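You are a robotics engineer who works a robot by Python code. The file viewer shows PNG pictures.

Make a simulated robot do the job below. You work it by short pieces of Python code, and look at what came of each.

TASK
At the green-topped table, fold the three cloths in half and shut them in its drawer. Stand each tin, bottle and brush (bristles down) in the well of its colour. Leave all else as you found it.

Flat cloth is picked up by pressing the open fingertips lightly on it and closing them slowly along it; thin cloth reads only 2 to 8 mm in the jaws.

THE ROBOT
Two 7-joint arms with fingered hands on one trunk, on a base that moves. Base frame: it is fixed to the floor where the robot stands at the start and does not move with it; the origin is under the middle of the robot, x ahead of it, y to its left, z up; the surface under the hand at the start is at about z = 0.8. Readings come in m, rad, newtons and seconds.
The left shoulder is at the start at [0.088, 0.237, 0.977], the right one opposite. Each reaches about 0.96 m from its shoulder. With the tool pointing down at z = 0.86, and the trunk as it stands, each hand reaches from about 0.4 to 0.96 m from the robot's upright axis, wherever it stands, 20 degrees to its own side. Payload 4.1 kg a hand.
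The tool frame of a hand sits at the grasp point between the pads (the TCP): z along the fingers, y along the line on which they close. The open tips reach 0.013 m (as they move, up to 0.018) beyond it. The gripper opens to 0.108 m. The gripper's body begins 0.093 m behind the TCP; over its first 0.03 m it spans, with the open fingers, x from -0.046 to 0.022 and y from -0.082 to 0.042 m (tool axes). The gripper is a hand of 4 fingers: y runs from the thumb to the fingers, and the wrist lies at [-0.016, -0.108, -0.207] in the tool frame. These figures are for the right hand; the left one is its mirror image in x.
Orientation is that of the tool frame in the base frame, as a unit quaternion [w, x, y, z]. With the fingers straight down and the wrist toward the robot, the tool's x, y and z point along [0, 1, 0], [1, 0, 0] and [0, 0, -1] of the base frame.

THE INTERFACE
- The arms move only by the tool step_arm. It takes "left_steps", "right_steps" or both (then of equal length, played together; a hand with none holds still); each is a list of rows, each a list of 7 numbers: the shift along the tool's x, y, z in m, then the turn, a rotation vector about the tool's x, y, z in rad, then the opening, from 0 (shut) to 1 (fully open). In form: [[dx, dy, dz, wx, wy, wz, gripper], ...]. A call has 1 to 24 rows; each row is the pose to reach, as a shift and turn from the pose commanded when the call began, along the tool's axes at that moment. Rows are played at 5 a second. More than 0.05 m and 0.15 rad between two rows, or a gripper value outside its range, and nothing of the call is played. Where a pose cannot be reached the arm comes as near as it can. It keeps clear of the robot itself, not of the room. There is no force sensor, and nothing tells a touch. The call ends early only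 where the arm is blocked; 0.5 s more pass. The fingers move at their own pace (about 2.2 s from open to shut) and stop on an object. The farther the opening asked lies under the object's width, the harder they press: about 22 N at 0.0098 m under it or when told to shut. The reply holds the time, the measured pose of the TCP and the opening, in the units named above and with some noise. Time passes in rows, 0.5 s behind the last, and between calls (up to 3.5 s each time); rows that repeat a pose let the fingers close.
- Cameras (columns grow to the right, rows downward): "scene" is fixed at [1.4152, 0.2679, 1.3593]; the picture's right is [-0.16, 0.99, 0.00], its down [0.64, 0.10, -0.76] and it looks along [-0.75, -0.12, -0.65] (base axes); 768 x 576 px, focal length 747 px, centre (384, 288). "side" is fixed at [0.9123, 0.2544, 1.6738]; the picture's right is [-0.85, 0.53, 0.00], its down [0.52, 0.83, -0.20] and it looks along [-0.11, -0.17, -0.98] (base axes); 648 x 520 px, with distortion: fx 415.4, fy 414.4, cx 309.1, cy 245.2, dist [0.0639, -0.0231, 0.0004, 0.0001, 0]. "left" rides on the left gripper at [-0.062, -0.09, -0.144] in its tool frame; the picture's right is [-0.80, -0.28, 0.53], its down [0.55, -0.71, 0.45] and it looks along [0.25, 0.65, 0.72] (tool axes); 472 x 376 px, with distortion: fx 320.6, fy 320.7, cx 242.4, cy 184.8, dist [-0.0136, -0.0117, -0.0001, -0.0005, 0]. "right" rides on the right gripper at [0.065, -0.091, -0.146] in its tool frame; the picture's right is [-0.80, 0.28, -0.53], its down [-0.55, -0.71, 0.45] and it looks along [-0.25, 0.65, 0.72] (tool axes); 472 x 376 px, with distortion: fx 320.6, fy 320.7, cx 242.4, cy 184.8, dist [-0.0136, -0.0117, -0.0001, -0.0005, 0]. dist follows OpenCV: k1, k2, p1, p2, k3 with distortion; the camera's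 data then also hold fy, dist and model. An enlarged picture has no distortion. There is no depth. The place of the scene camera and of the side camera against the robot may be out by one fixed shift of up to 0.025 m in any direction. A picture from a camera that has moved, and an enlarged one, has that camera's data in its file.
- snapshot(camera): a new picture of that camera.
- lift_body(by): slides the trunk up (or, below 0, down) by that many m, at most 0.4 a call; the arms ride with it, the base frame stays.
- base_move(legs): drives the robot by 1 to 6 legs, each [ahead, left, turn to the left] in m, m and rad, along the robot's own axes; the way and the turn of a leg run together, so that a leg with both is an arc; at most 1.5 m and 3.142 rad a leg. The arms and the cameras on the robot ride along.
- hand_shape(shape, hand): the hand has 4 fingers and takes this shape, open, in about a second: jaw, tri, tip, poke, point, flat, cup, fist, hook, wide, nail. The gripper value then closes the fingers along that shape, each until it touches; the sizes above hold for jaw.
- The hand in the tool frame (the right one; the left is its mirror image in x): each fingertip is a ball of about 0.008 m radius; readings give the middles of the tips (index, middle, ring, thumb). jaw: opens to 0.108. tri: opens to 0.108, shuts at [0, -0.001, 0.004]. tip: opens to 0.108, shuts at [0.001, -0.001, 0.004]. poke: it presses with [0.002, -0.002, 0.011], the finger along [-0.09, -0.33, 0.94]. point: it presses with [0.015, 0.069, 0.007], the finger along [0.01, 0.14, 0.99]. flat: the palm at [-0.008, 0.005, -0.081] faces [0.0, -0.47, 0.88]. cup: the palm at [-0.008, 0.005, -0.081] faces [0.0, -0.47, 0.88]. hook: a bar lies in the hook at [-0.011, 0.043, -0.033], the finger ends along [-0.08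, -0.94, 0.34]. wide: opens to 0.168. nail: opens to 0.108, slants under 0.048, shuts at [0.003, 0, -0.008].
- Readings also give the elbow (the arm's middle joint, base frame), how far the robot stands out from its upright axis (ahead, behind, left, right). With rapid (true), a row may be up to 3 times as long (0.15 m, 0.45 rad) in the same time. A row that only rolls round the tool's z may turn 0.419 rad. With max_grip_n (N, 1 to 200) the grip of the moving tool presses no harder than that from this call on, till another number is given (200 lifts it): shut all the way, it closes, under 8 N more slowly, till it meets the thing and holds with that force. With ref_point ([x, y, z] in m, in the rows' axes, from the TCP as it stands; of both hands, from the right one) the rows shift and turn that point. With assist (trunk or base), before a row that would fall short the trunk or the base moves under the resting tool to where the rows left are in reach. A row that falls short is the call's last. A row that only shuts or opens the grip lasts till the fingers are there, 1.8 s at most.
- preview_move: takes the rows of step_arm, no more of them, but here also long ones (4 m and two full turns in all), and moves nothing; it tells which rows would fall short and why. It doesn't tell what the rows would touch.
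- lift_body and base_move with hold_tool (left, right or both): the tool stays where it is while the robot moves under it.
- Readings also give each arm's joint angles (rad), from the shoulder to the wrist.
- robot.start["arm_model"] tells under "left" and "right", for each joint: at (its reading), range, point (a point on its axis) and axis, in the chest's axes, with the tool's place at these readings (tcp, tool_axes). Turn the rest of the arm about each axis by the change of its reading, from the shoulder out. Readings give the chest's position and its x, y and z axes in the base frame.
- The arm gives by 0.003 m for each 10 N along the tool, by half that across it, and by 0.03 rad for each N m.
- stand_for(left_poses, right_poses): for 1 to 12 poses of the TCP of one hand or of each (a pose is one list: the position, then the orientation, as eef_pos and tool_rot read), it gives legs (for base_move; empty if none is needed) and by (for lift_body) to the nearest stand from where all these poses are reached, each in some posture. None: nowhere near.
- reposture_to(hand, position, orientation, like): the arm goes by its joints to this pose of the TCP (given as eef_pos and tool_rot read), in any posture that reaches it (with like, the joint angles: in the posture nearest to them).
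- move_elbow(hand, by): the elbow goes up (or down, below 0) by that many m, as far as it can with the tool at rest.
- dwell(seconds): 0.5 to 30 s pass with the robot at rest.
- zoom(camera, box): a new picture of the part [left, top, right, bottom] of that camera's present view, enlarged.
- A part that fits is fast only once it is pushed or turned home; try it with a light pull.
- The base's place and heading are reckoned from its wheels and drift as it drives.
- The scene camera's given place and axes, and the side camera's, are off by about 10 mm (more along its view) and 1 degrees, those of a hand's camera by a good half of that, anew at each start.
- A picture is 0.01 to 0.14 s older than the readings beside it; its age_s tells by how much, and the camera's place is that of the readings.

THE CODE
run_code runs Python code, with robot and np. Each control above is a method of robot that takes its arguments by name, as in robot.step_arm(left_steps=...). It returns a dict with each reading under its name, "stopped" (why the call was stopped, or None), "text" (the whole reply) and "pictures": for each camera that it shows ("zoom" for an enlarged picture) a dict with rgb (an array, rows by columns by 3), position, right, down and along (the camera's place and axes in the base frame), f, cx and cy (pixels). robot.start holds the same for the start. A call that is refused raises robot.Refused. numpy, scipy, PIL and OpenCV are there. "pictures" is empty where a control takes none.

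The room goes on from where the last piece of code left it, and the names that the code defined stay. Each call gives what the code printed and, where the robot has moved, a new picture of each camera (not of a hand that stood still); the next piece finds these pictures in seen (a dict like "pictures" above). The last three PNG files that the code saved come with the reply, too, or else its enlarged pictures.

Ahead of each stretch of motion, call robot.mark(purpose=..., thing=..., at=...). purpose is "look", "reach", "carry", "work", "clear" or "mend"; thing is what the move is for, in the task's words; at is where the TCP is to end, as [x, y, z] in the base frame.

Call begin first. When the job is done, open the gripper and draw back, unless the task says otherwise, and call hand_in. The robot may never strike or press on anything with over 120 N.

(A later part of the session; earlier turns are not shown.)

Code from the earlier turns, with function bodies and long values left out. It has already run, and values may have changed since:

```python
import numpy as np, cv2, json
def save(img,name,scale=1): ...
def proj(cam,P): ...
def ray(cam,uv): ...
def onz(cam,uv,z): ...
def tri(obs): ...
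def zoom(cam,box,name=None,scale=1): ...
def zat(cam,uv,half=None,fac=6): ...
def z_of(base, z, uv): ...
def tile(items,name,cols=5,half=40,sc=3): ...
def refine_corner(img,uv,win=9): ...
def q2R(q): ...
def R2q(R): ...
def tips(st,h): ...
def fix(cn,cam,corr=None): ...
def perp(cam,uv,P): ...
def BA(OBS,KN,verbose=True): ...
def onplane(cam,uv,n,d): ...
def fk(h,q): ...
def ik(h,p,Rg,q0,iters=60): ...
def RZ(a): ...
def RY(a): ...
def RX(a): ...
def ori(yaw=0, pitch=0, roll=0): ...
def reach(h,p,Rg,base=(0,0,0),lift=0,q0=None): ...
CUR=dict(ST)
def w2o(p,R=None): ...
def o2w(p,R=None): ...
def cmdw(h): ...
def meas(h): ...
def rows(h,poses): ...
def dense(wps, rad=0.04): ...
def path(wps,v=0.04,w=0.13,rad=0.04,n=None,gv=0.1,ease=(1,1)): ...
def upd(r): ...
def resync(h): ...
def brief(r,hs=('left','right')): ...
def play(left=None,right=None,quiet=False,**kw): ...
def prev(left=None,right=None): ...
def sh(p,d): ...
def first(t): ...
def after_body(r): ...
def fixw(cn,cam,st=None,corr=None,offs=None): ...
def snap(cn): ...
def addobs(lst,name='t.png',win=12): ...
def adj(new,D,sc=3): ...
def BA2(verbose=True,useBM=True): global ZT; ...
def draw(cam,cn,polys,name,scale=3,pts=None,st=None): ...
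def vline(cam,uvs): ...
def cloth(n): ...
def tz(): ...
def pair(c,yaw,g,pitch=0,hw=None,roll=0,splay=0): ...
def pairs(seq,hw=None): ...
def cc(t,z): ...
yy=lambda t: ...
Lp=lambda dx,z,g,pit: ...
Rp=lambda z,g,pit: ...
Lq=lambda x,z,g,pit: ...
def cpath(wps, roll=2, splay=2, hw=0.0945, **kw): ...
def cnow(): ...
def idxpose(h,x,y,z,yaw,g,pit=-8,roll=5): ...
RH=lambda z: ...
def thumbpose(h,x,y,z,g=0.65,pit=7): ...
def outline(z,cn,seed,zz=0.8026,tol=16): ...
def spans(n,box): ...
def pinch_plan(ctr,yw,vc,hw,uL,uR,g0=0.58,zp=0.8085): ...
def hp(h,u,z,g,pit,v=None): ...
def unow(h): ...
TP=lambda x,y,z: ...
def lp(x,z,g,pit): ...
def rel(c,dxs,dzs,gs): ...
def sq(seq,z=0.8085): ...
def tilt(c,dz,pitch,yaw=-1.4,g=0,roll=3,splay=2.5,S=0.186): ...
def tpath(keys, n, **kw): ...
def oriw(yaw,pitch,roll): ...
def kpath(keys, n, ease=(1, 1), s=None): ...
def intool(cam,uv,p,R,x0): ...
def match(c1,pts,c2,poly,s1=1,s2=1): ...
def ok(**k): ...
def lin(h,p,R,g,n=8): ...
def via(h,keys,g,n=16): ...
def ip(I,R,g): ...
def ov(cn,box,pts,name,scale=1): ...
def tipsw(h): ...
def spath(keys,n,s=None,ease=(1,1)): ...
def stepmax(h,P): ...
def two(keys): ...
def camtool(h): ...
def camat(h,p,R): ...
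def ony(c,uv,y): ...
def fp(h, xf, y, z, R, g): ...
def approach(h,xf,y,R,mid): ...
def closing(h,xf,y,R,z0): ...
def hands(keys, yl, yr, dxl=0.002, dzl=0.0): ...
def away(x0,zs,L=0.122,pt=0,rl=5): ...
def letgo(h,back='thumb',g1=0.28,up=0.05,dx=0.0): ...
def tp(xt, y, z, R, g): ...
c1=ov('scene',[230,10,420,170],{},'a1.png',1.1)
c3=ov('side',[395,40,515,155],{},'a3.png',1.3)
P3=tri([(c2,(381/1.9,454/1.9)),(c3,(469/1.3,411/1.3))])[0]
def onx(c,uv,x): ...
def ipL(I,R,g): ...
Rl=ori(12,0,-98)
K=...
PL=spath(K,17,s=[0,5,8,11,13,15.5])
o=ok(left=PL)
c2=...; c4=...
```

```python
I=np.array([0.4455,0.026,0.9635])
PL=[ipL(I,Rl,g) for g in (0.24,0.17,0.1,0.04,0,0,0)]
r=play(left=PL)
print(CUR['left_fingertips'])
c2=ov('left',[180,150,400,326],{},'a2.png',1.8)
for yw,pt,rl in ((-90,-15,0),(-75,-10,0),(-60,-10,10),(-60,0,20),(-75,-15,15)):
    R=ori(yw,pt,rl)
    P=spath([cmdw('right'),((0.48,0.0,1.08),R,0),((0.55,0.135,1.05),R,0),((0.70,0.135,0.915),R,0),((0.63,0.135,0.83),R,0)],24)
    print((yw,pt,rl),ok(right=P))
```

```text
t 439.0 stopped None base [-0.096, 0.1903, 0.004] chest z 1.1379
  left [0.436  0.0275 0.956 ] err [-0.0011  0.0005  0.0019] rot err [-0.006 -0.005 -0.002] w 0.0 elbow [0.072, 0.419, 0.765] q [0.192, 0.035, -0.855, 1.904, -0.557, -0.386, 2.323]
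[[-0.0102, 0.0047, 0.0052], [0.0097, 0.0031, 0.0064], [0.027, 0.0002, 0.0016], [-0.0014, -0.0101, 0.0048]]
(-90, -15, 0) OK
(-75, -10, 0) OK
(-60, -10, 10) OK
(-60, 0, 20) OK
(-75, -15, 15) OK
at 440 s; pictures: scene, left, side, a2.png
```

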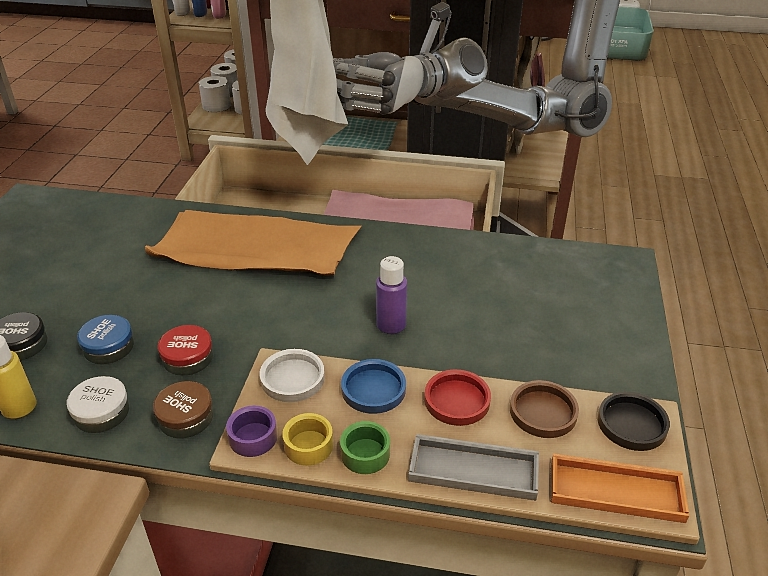

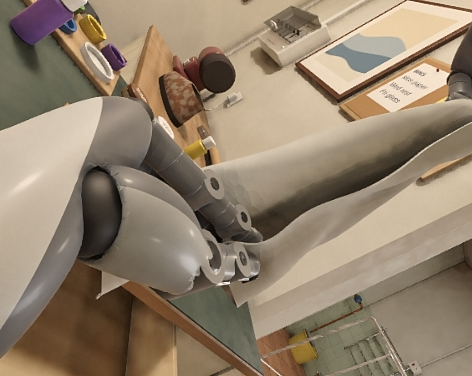

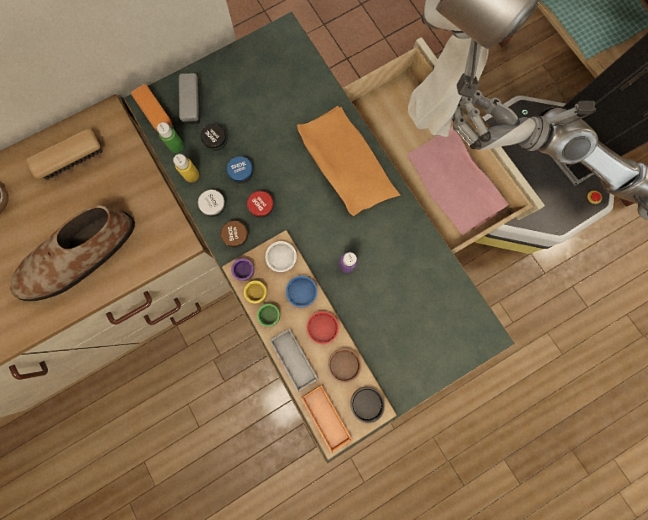

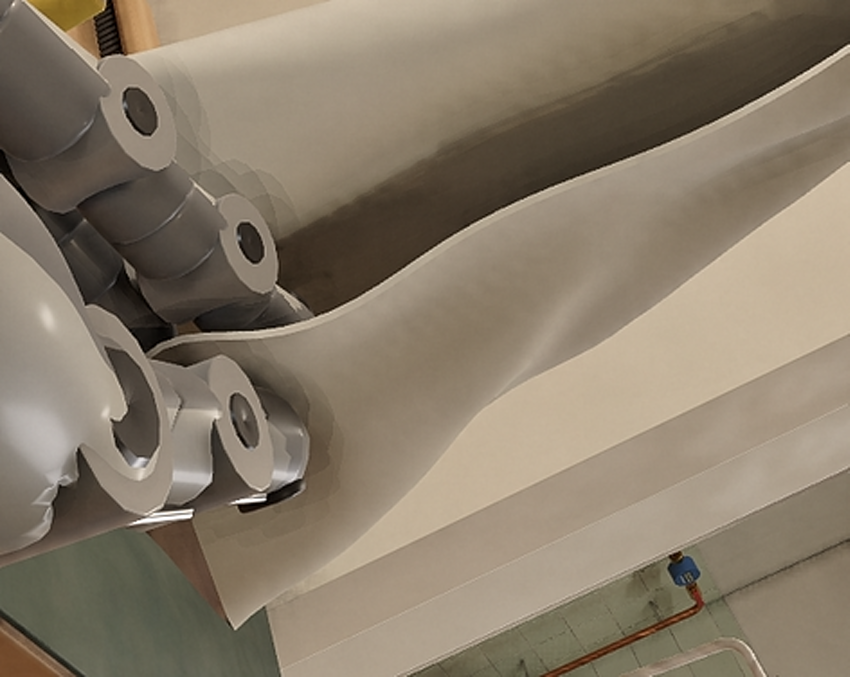

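```python
RRw=ori(-88,-15,0);RLw=oriw(-1,0,-25)
KL=[cmdw('left'),((0.46,0.165,0.99),ori(6,0,-64),0),((0.505,0.327,1.06),RLw,0)]
KR=[cmdw('right'),((0.475,0.035,1.112),ori(-82,-20,-22),0),((0.495,0.135,1.06),RRw,0)]
PL=spath(KL,18);PR=spath(KR,18)
print([float(round(np.linalg.norm(a[0]-b[0]),3)) for a,b in zip(PL,PR)],stepmax('left',PL),stepmax('right',PR))
o=ok(left=PL,right=PR);print(o)
if o=='OK':
    robot.mark(purpose='mend',thing='white cloth',at=[0.505,0.327,1.06])
    r=play(left=PL,right=PR)
    print(CUR['left_fingertips'],CUR['right_fingertips'])
```

```text
[0.19, 0.188, 0.186, 0.183, 0.181, 0.18, 0.178, 0.178, 0.179, 0.18, 0.181, 0.181, 0.182, 0.183, 0.184, 0.187, 0.19, 0.192] (np.float64(0.024), 0.088) (np.float64(0.017), 0.059)
OK
t 446.3 stopped None base [-0.096, 0.1903, 0.004] chest z 1.1384
  left [0.5043 0.3296 1.0599] err [-0.0007  0.0026 -0.0001] rot err [-0.002  0.003  0.   ] w 0.0 elbow [0.228, 0.733, 1.192] q [1.279, 1.272, -1.037, 2.325, 1.131, -1.096, 1.6]
  right [0.4947 0.1363 1.0602] err [-0.0003  0.0013  0.0002] rot err [-0.003  0.003 -0.007] w 0.0029 elbow [0.294, -0.062, 1.418] q [2.271, 0.632, -2.162, 1.473, -0.937, 1.438, -0.714]
[[-0.0092, 0.004, 0.0053], [0.0102, 0.002, 0.0047], [0.027, 0.0002, 0.0016], [-0.0008, -0.0087, 0.0039]] [[0.0074, 0.0094, 0.0045], [-0.0102, 0.0087, 0.0035], [-0.0267, 0.004, -0.0003], [0.0013, -0.0069, 0.0021]]
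at 446 s; pictures: scene, right, left, side
```

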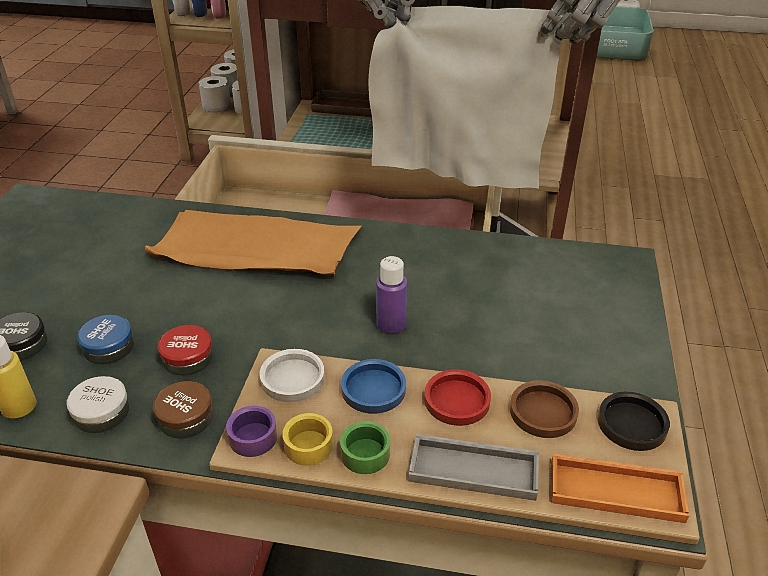

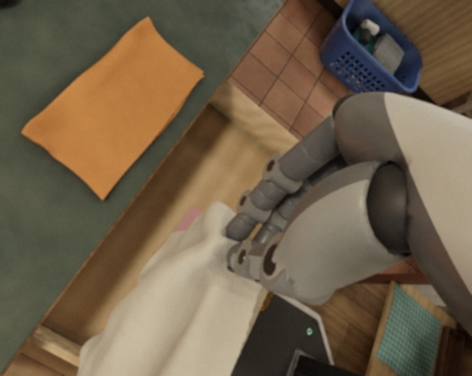

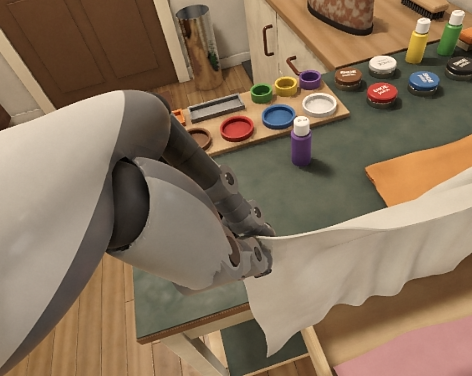

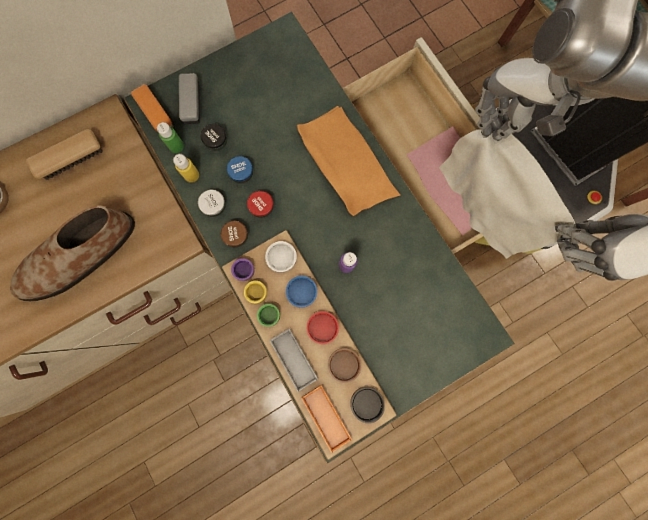

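```python
c1=ov('scene',[330,0,630,210],{},'a1.png',1.2)
c3=ov('side',[420,100,620,275],{},'a3.png',1.3)
c2=ov('left',[220,140,472,376],{},'a2.png',1.5)
```

```text
at 448 s; pictures: a1.png, a3.png, a2.png
```

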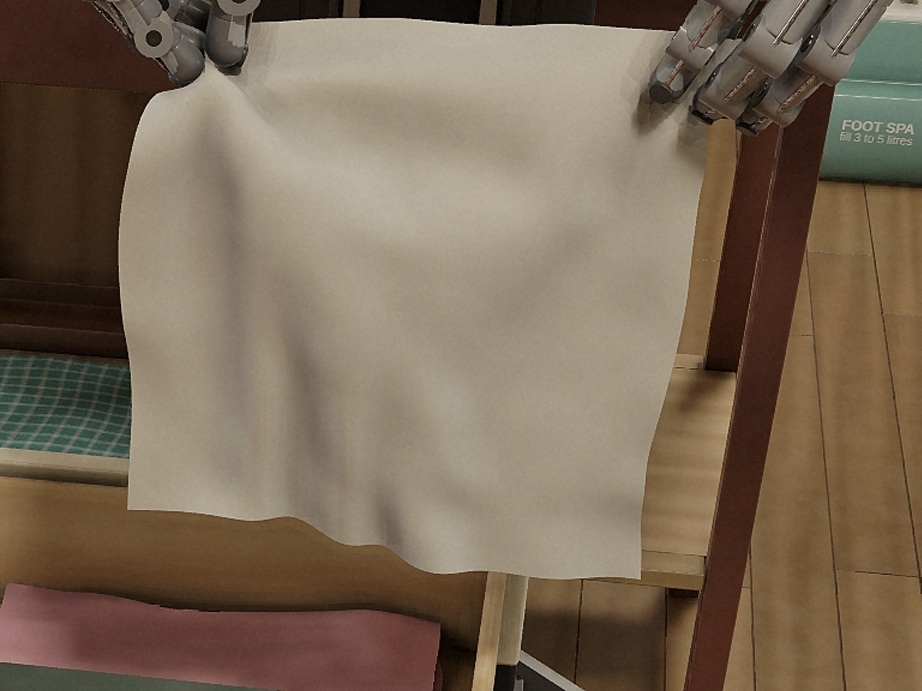

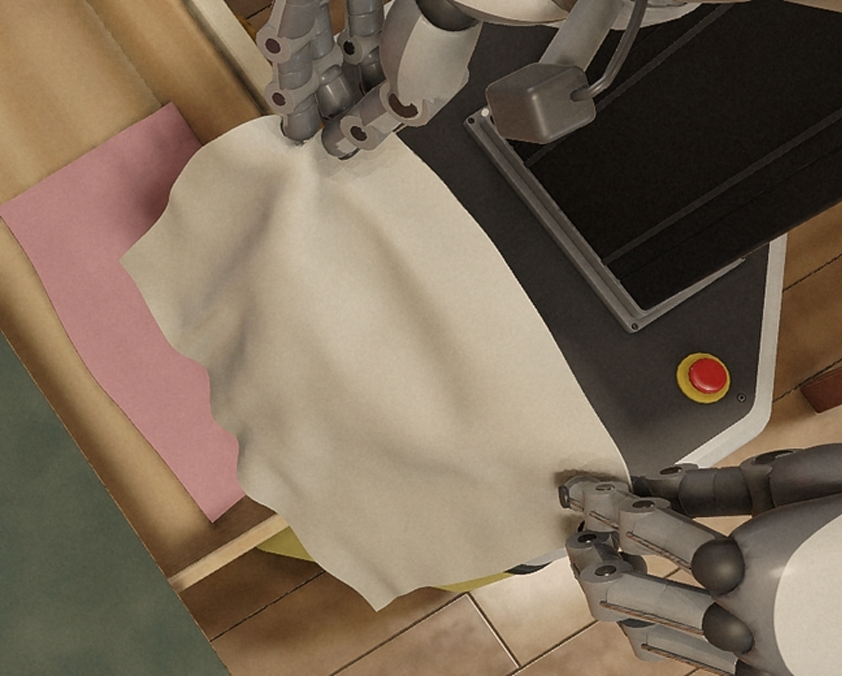

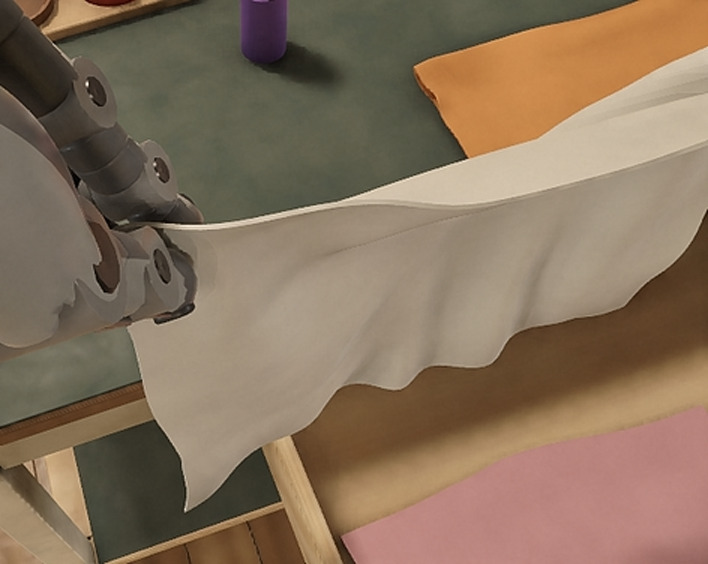

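```python
print('BR',tri([(c1,(128/1.2,510/1.2)),(c3,(120/1.3,261/1.3))]))
print('BL',tri([(c1,(641/1.2,578/1.2)),(c3,(377/1.3,612/1.3))]))
print('hem');match(c1,[(240,519),(290,517),(370,545),(440,574),(540,574)],c3,[(120,261),(150,310),(178,352),(207,372),(213,420),(238,450),(245,497),(280,515),(320,565),(377,612)],1.2,1.3)
print('top');match(c1,[(260,21),(380,18),(520,27),(640,28)],c3,[(397,135),(450,190),(510,265),(560,355),(610,440),(630,480)],1.2,1.3)
print(tipsw('right'),tipsw('left'))
for x in (0.70,0.73,0.76):
  for z in (0.92,0.83):
    P=spath([cmdw('right'),((0.58,0.135,1.03),RRw,0),((x,0.135,z),RRw,0)],16);Q=spath([cmdw('left'),((0.59,0.327,1.03),RLw,0),((x+0.01,0.327,z),RLw,0)],16)
    print(x,z,ok(left=Q,right=P))
```

```text
BR (array([0.5053, 0.1058, 0.85  ]), [0.00030838541038669256, 0.0003083854103867105])
BL (array([0.4947, 0.3396, 0.8299]), [0.00020257543091005886, 0.0002025754309100766])
hem
(240, 519) [0.51   0.1577 0.8527] 0.0003
(290, 517) [0.5053 0.1798 0.853 ] 0.0001
(370, 545) [0.5133 0.2171 0.8466] 0.0001
(440, 574) [0.5209 0.2495 0.8391] 0.0002
(540, 574) [0.5085 0.2939 0.8359] 0.0003
top
(260, 21) [0.4795 0.1576 1.0644] 0.001
(380, 18) [0.4779 0.2056 1.0676] 0.0007
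(520, 27) [0.484  0.2611 1.069 ] 0.0
(640, 28) [0.4945 0.3073 1.0745] 0.0002
[[0.5023 0.1286 1.0534]
 [0.4847 0.1285 1.0546]
 [0.4681 0.1316 1.0595]
 [0.4958 0.1436 1.0599]] [[0.5081 0.3189 1.059 ]
 [0.5064 0.3368 1.0513]
 [0.5049 0.3533 1.0469]
 [0.4956 0.3273 1.0567]]
0.7 0.92 OK
0.7 0.83 right hand would fall short: row 16 (row 16: joint 3, 4 at its end (1 is at the shoulder); short by 0.007 m and 0.0 rad; another posture of the arm re
0.73 0.92 right hand would fall short: row 15, 16 (row 15: joint 4 at its end (1 is at the shoulder); short by 0.024 m and 0.0 rad; no clear posture reaches the
0.73 0.83 right hand would fall short: row 15, 16 (row 15: joint 3, 4 at its end (1 is at the shoulder); short by 0.036 m and 0.0 rad; no clear posture reaches 
0.76 0.92 right hand would fall short: row 14, 15, 16 (row 14: joint 3, 4 at its end (1 is at the shoulder); short by 0.025 m and 0.0 rad; no clear posture reac
0.76 0.83 right hand would fall short: row 14, 15, 16 (row 14: joint 4 at its end (1 is at the shoulder); short by 0.034 m and 0.0 rad; no clear posture reaches
at 448 s; pictures: scene, side
```

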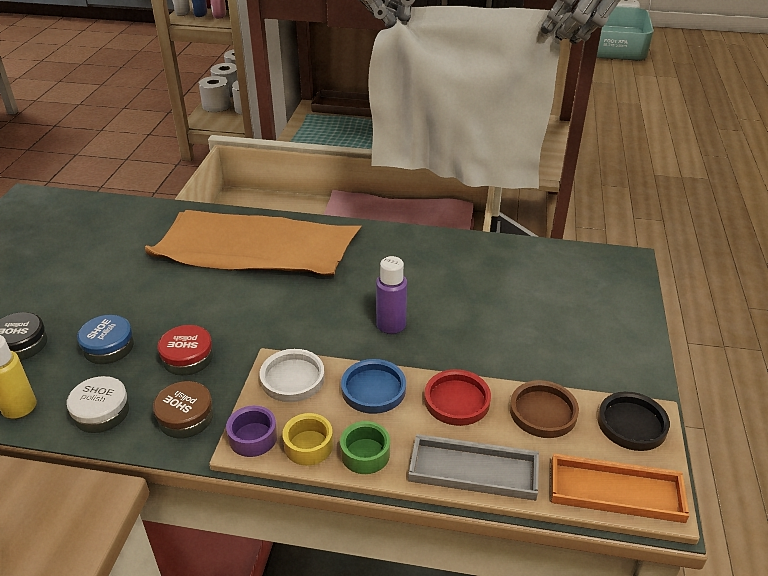

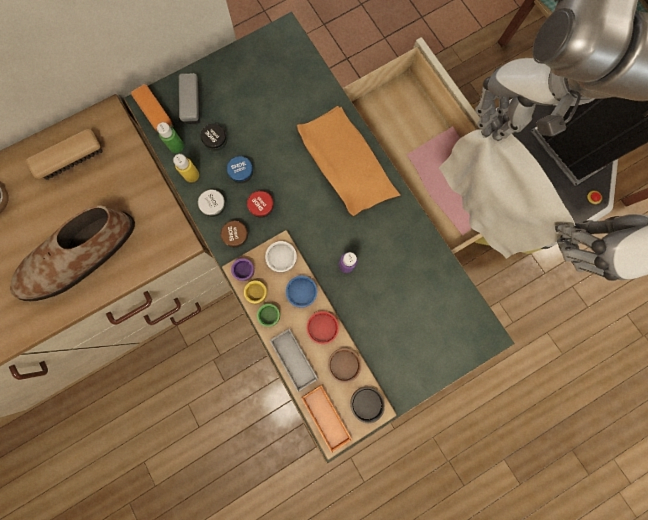

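```python
keys=[(0.55,0.220),(0.612,0.213),(0.648,0.18),(0.682,0.14),(0.697,0.112)]
KL=[cmdw('left')]+[((x+0.003,0.345,0.80+h),oriw(-1,pt,-24),0) for (x,h),pt in zip(keys,(0,0,2,5,8))]
KR=[cmdw('right')]+[((x-0.014,0.153,0.80+h-0.015),ori(-86,-15,rl),0) for (x,h),rl in zip(keys,(0,0,2,4,6))]
s=[0,4,8,11,14,16.5]
PL=spath(KL,20,s=s);PR=spath(KR,20,s=s)
o=ok(left=PL,right=PR);print(o,stepmax('left',PL))
if o=='OK':
    robot.mark(purpose='work',thing='white cloth',at=[0.70,0.345,0.912])
    r=play(left=PL,right=PR)
    c3=ov('side',[330,160,530,340],{},'a3.png',1.3)
    c1=ov('scene',[300,100,620,320],{},'a1.png',1.2)
```

```text
OK (np.float64(0.017), 0.018)
t 452.9 stopped None base [-0.096, 0.1903, 0.004] chest z 1.1388
  left [0.7002 0.3469 0.9115] err [ 0.0002  0.0019 -0.0005] rot err [-0.003 -0.002 -0.004] w 0.0 elbow [0.293, 0.664, 1.084] q [1.115, 0.932, -1.169, 1.663, 0.829, -0.73, 1.306]
  right [0.6834 0.1523 0.897 ] err [ 0.0004 -0.0007 -0.    ] rot err [-0.006 -0.001 -0.008] w 0.0029 elbow [0.379, 0.02, 1.226] q [1.813, 0.279, -2.189, 0.658, -1.058, 1.365, -0.991]
at 453 s; pictures: scene, right, left, side, a3.png, a1.png
```

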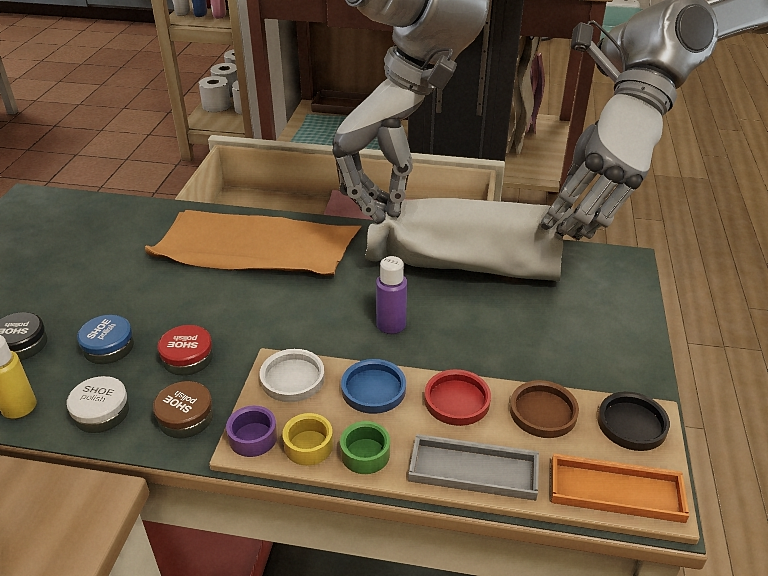

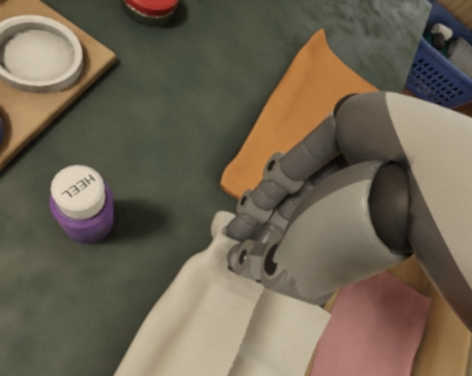

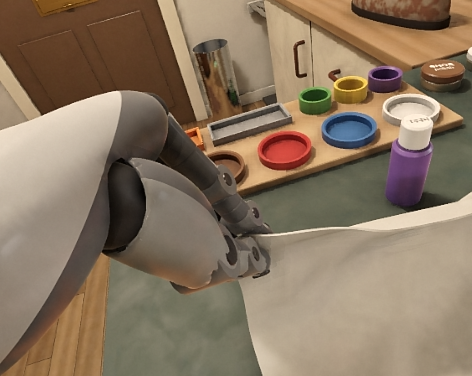

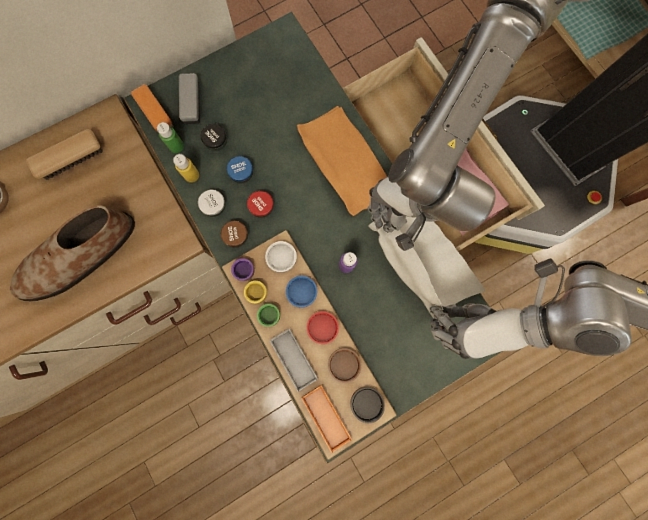

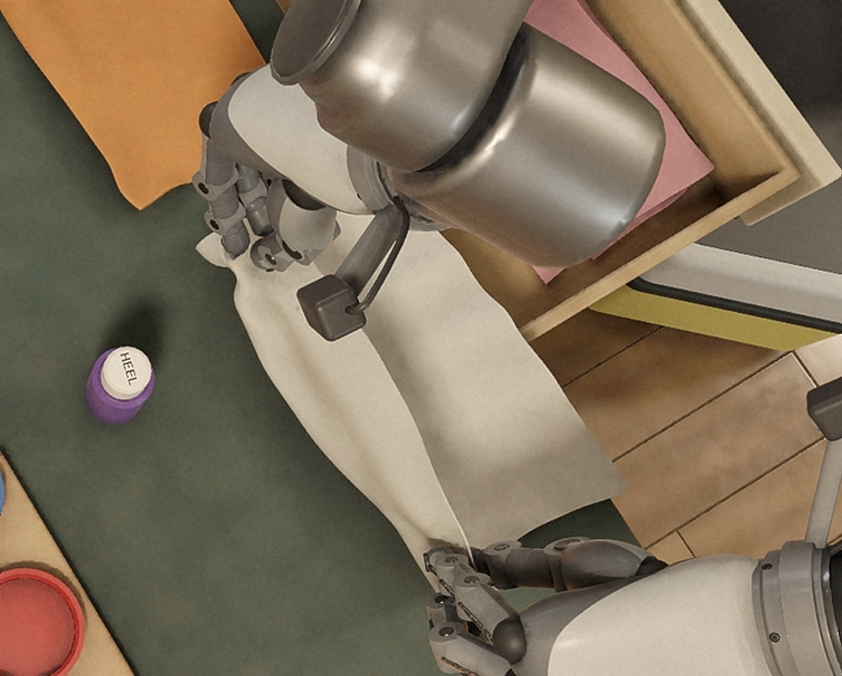

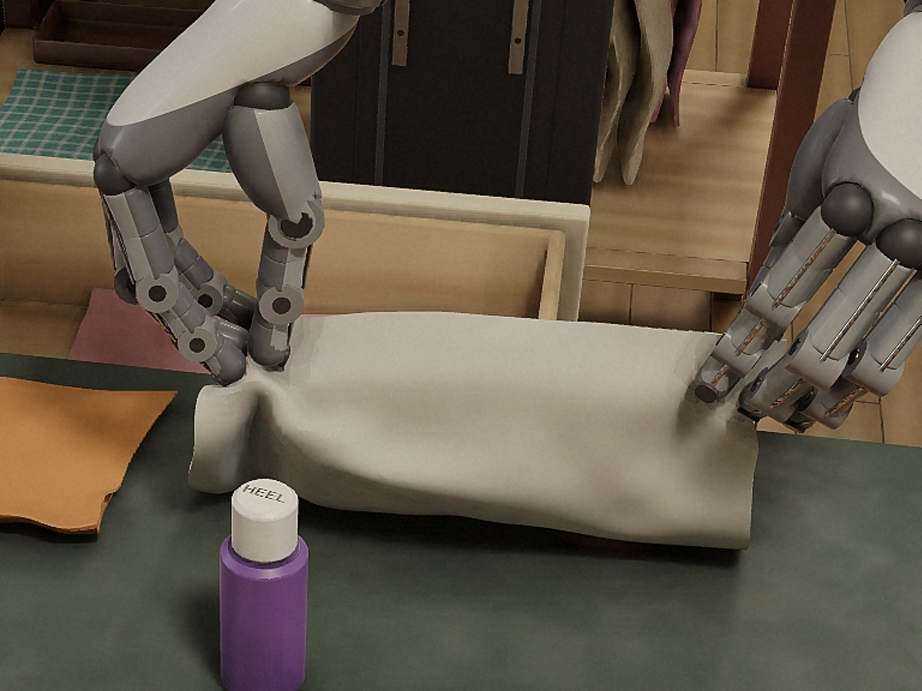

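```python
cr=fixw('right',snap('right'))
for uv in [(625,492),(565,395),(500,300),(445,235),(520,535)]: print('hem',onz(c3,np.array(uv)/1.3,0.802))
print('hem R',onz(cr,(331,313),0.802),onz(cr,(310,370),0.802),onz(cr,(290,297),0.802))
for uv in [(749,549),(500,520),(330,505),(195,490)]: print('fold',onz(c1,np.array(uv)/1.2,0.805))
```

```text
hem [[0.5622 0.3748 0.802 ]]
hem [[0.5581 0.3118 0.802 ]]
hem [[0.5571 0.2466 0.802 ]]
hem [[0.5615 0.1978 0.802 ]]
hem [[0.627  0.3629 0.802 ]]
hem R [[0.5569 0.1323 0.802 ]] [[0.5586 0.1844 0.802 ]] [[0.601  0.1397 0.802 ]]
fold [[0.6684 0.3679 0.805 ]]
fold [[0.6646 0.2614 0.805 ]]
fold [[0.6655 0.1871 0.805 ]]
fold [[0.6639 0.1268 0.805 ]]
at 453 s; pictures: none, as the robot has not moved
```

```python
KL=[cmdw('left')]+[((x,y,0.80+h),oriw(-1,pt,-22),0) for x,y,h,pt in ((0.666,0.348,0.111,12),(0.634,0.351,0.091,16),(0.613,0.353,0.06,18),(0.605,0.354,0.03,18))]
KR=[cmdw('right')]+[((x,y,0.80+h),ori(-88,-13,rl),0) for x,y,h,rl in ((0.651,0.156,0.096,5),(0.618,0.159,0.077,3),(0.594,0.161,0.047,1),(0.583,0.162,0.02,0))]
PL=spath(KL,13);PR=spath(KR,13)
o=ok(left=PL,right=PR);print(o,stepmax('left',PL))
if o=='OK':
    robot.mark(purpose='work',thing='white cloth',at=[0.605,0.354,0.83])
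    r=play(left=PL,right=PR)
    c3=ov('side',[350,170,530,330],{},'a3.png',1.3)
    c1=ov('scene',[320,140,620,320],{},'a1.png',1.2)
```

```text
OK (np.float64(0.014), 0.027)
t 456.0 stopped None base [-0.096, 0.1903, 0.004] chest z 1.1382
  left [0.6048 0.356  0.8292] err [-0.0002  0.002  -0.0008] rot err [-0.002 -0.001  0.003] w 0.0 elbow [0.211, 0.703, 0.984] q [0.714, 0.953, -1.061, 1.916, 0.176, -0.749, 1.562]
  right [0.5828 0.1619 0.8195] err [-0.0002 -0.0001 -0.0005] rot err [-0.004 -0.006 -0.01 ] w 0.0029 elbow [0.379, 0.011, 1.231] q [1.822, 0.302, -2.215, 1.028, -1.087, 1.272, -0.728]
at 456 s; pictures: scene, right, left, side, a3.png, a1.png
```

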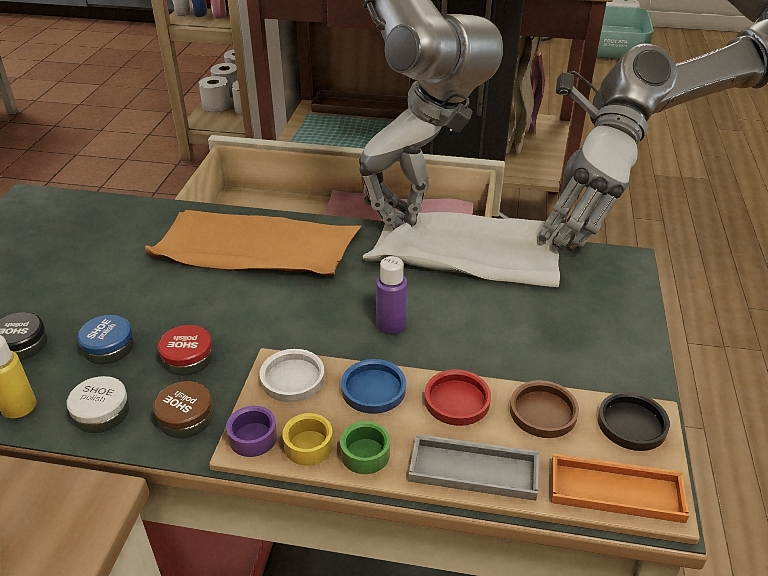

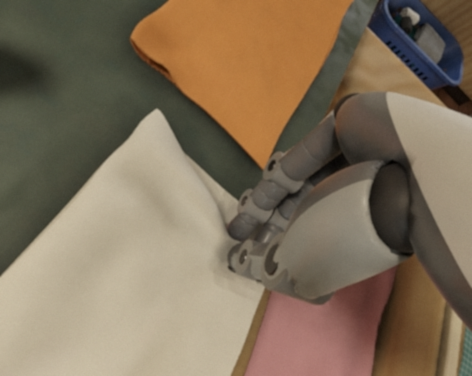

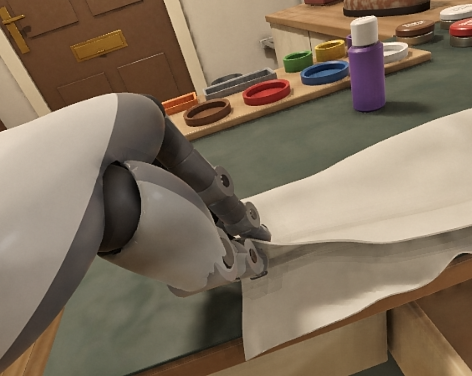

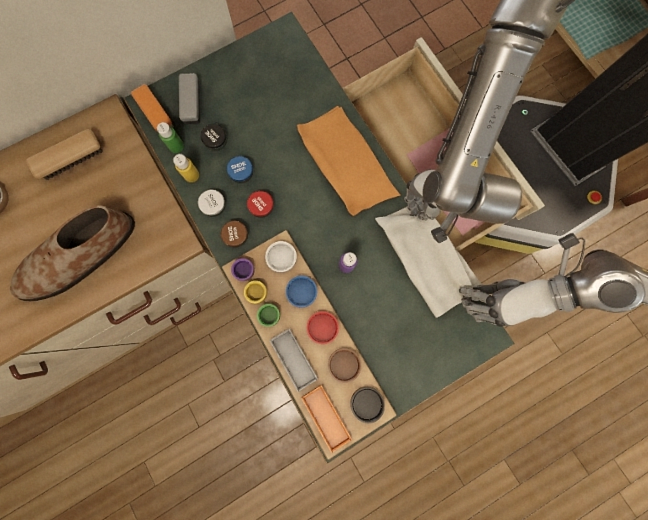

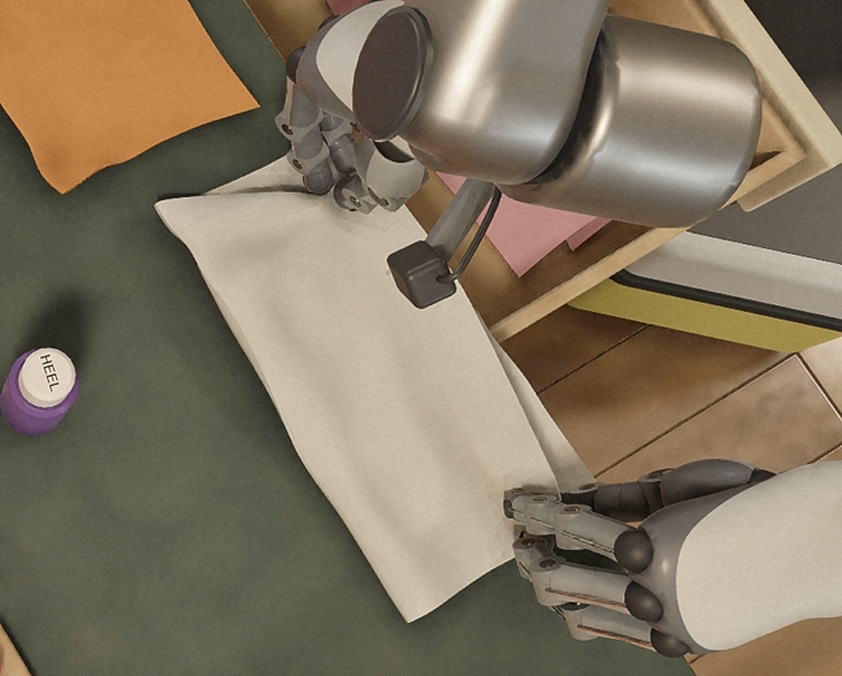

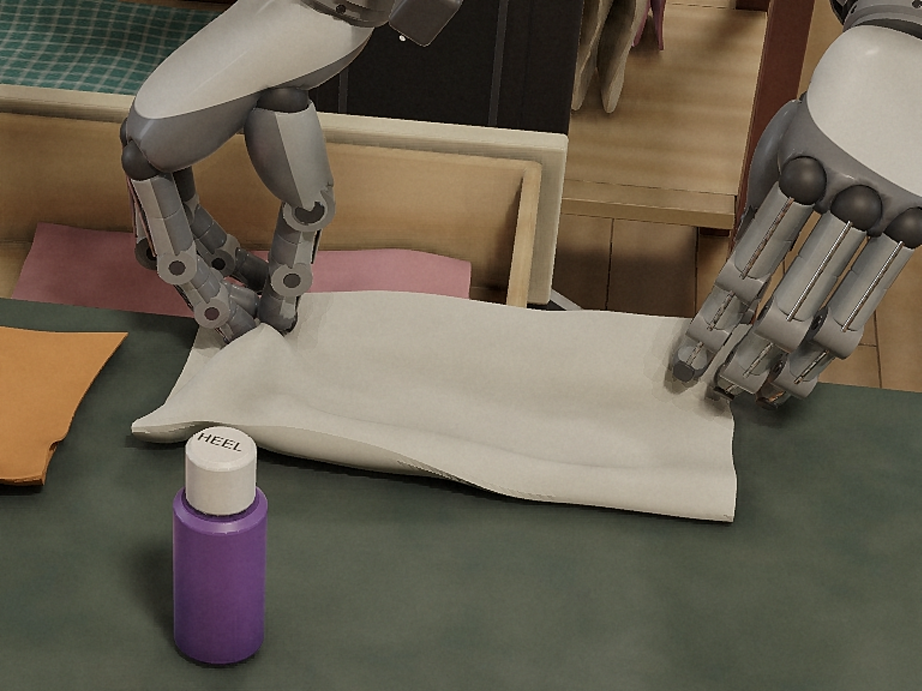

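```python
GL=letgo('left',g1=0.28,up=0.045);GR=letgo('right',back='fingers',g1=0.3,up=0.045)
RL=oriw(-2,-2,0);RR=oriw(-2,-2,0)
PL=GL[:-1]+spath([GL[-2],((0.565,0.325,0.885),oriw(-1,12,-16),0.28),((0.455,0.218,0.815),oriw(-2,0,-4),0.26)],17,s=[0,1,3],ease=(0,1))
PR=GR[:-1]+spath([GR[-2],((0.55,0.12,0.88),ori(-65,-10,0),0.28),((0.45,0.022,0.815),oriw(-2,0,4),0.26)],17,s=[0,1,3],ease=(0,1))
o=ok(left=PL,right=PR);print(o,stepmax('left',PL),stepmax('right',PR),len(PL))
if o=='OK':
    robot.mark(purpose='reach',thing='pink cloth',at=[0.455,0.218,0.815])
    r=play(left=PL,right=PR)
    c3=ov('side',[350,110,530,330],{},'a3.png',1.5)
    c1=ov('scene',[320,170,620,320],{},'a1.png',1.2)
```

```text
OK (np.float64(0.02), 0.027) (np.float64(0.018), 0.116) 22
t 461.9 stopped None base [-0.096, 0.1903, 0.004] chest z 1.1384
  left [0.454  0.2188 0.8143] err [-0.001   0.0008 -0.0007] rot err [-0.001 -0.004 -0.004] w 0.0282 elbow [0.306, 0.593, 0.992] q [0.988, 0.665, -1.346, 2.22, 0.421, -1.588, 1.684]
  right [0.4494 0.0221 0.8145] err [-0.0006  0.0001 -0.0005] rot err [-0.003  0.003 -0.004] w 0.0298 elbow [0.33, -0.196, 1.294] q [1.854, 0.89, -2.178, 2.143, -2.456, 0.888, -0.988]
at 462 s; pictures: scene, right, left, side, a3.png, a1.png
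```

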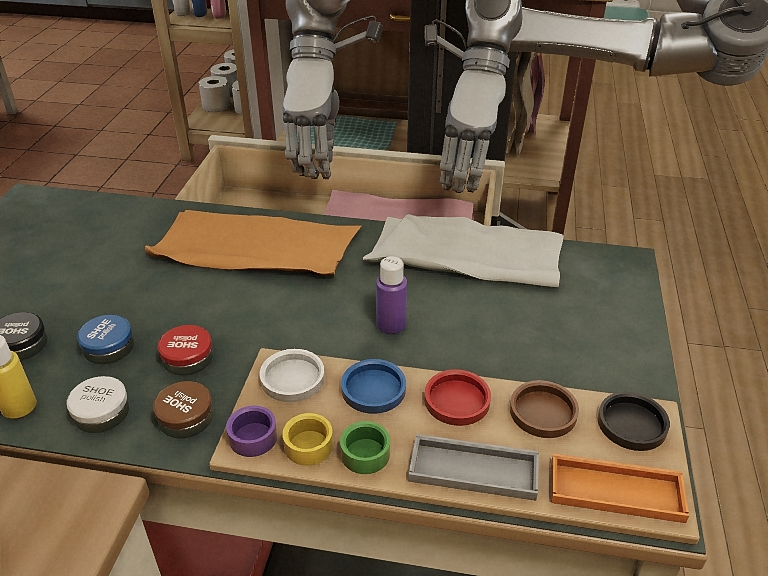

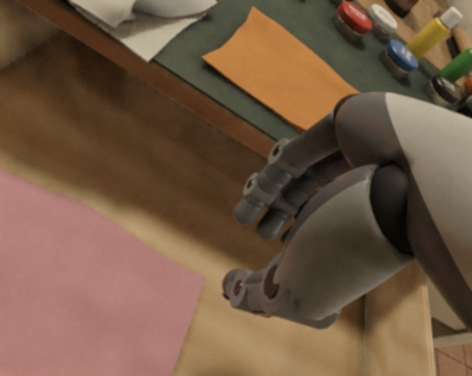

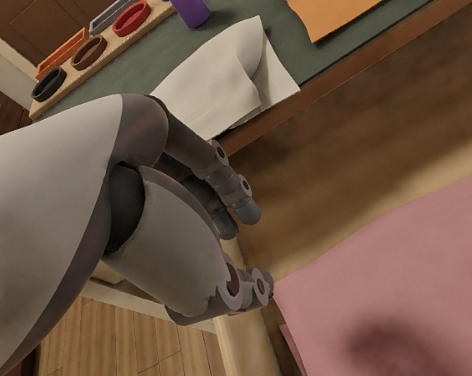

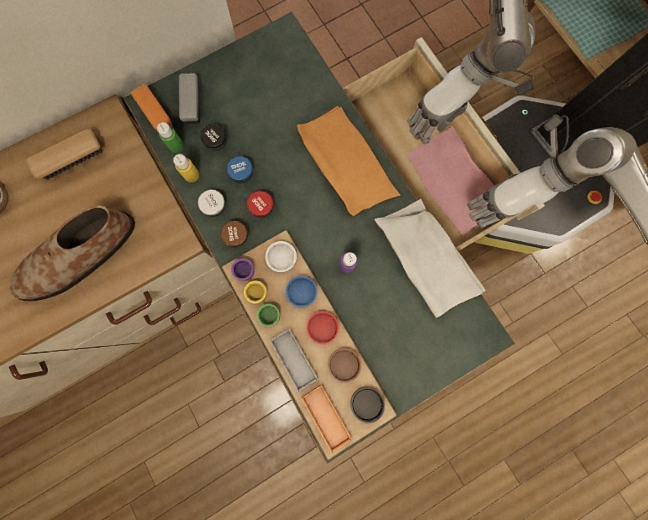

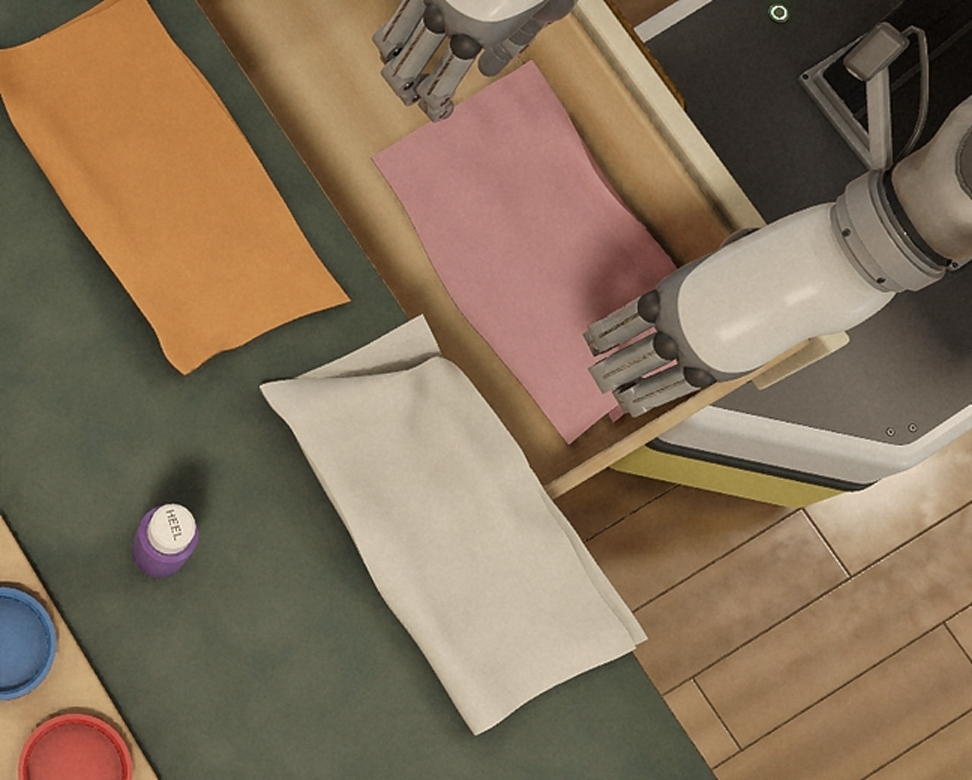

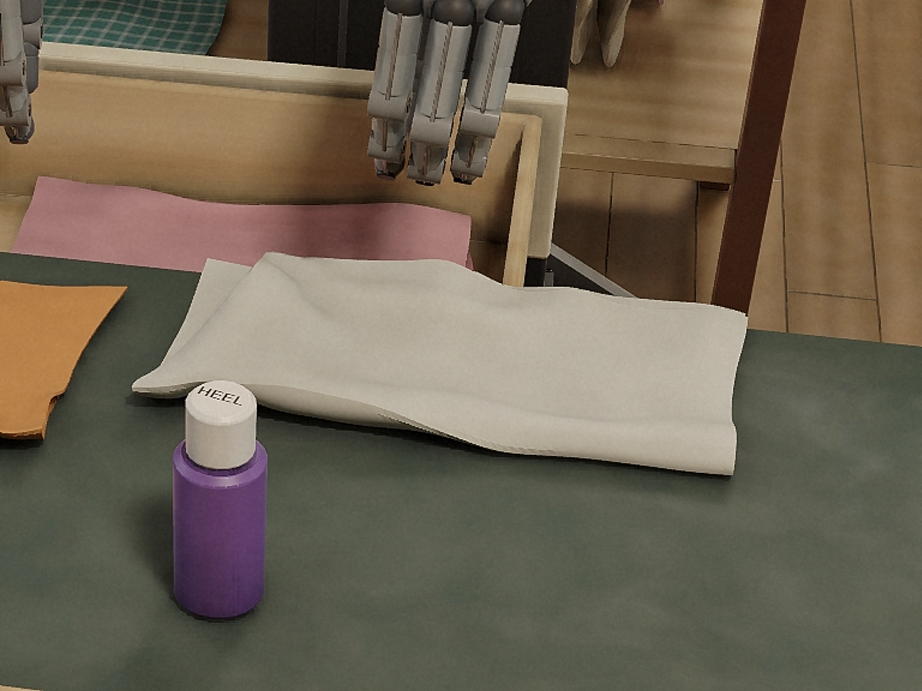

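```python
c2=ov('left',[190,5,330,145],{},'a2.png',1.8)
c4=ov('right',[60,0,230,80],{},'a4.png',1.8)
for nm,uv,z in [('pk top R',(371,159),0.688),('pk e',(410,220),0.688),('pk e',(450,300),0.688),('pk e',(520,383),0.688),('pk top L',(570,444),0.688),('pk under L',(613,421),0.688),('pk fold R',(531,60),0.70),('pk fold',(600,170),0.70),('pk fold',(670,262),0.70),('w under R',(423,315),0.802),('w top R',(437,355),0.81),('w fold R',(260,386),0.806),('w fold',(300,445),0.808),('w fold',(345,520),0.808),('w fold',(385,595),0.808),('w fold',(440,680),0.808),('w fold L',(476,735),0.808),('w top L',(635,650),0.804),('w under L',(648,641),0.802)]:
    print(nm,onz(c3,np.array(uv)/1.5,z))
```

```text
pk top R [[0.4754 0.0062 0.688 ]]
pk e [[0.4782 0.0595 0.688 ]]
pk e [[0.4886 0.1239 0.688 ]]
pk e [[0.4821 0.1996 0.688 ]]
pk top L [[0.4783 0.2537 0.688 ]]
pk under L [[0.4432 0.2563 0.688 ]]
pk fold R [[0.339  0.0075 0.7   ]]
pk fold [[0.3471 0.1026 0.7   ]]
pk fold [[0.3464 0.1845 0.7   ]]
w under R [[0.557  0.1371 0.802 ]]
w top R [[0.5677 0.1638 0.81  ]]
w fold R [[0.6704 0.1218 0.806 ]]
w fold [[0.6709 0.1661 0.808 ]]
w fold [[0.6739 0.2192 0.808 ]]
w fold [[0.6793 0.2696 0.808 ]]
w fold [[0.6805 0.3285 0.808 ]]
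w fold L [[0.6811 0.366  0.808 ]]
w top L [[0.5704 0.3759 0.804 ]]
w under L [[0.5598 0.376  0.802 ]]
at 462 s; pictures: a2.png, a4.png
```

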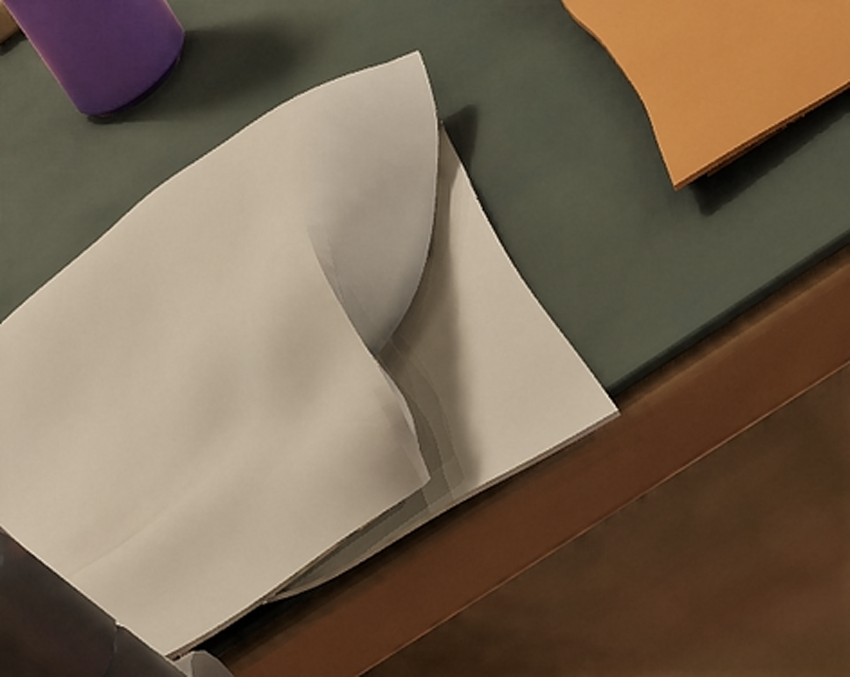

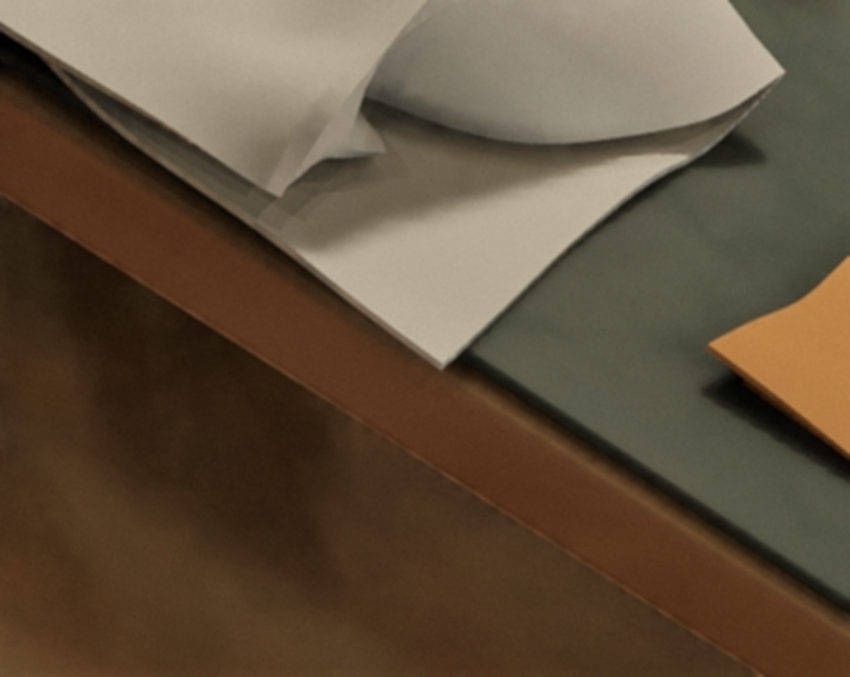

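```python
RL=oriw(-1,-3,4);RR=oriw(-1,-3,3)
xl,yl=0.4285,0.223
xr,yr=0.426,0.026
PL=spath([cmdw('left'),tp(xl,yl-0.001,0.75,RL,0.255),tp(xl,yl,0.6985,RL,0.255)],10)
PR=spath([cmdw('right'),tp(xr,yr,0.75,RR,0.255),tp(xr,yr,0.6985,RR,0.255)],10)
o=ok(left=PL,right=PR);print(o,stepmax('left',PL))
if o=='OK':
    robot.mark(purpose='reach',thing='pink cloth',at=[float(x) for x in PL[-1][0]])
    r=play(left=PL,right=PR)
    print(tipsw('left'),tipsw('right'))
    c2=ov('left',[150,160,350,320],{},'a2.png',1.5)
    c4=ov('right',[130,160,330,320],{},'a4.png',1.5)
```

```text
OK (np.float64(0.016), 0.044)
t 464.3 stopped None base [-0.096, 0.1903, 0.004] chest z 1.1377
  left [0.4514 0.2232 0.7008] err [0.0002 0.0006 0.0035] rot err [-0.003 -0.017  0.002] w 0.0282 elbow [0.295, 0.564, 0.948] q [0.916, 0.557, -1.506, 1.984, 0.312, -1.534, 1.677]
  right [0.4489 0.0257 0.7002] err [0.0001 0.0001 0.0029] rot err [-0.002 -0.008 -0.001] w 0.0285 elbow [0.362, -0.175, 1.195] q [1.6, 0.75, -2.166, 1.967, -2.616, 0.887, -0.942]
[[0.4715 0.2148 0.6957]
 [0.4739 0.2336 0.6968]
 [0.4739 0.25   0.7017]
 [0.4288 0.2255 0.6986]] [[ 0.4702  0.034   0.6959]
 [ 0.4683  0.0154  0.695 ]
 [ 0.4699 -0.0019  0.697 ]
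 [ 0.4265  0.0255  0.6984]]
at 464 s; pictures: scene, right, left, side, a2.png, a4.png
```

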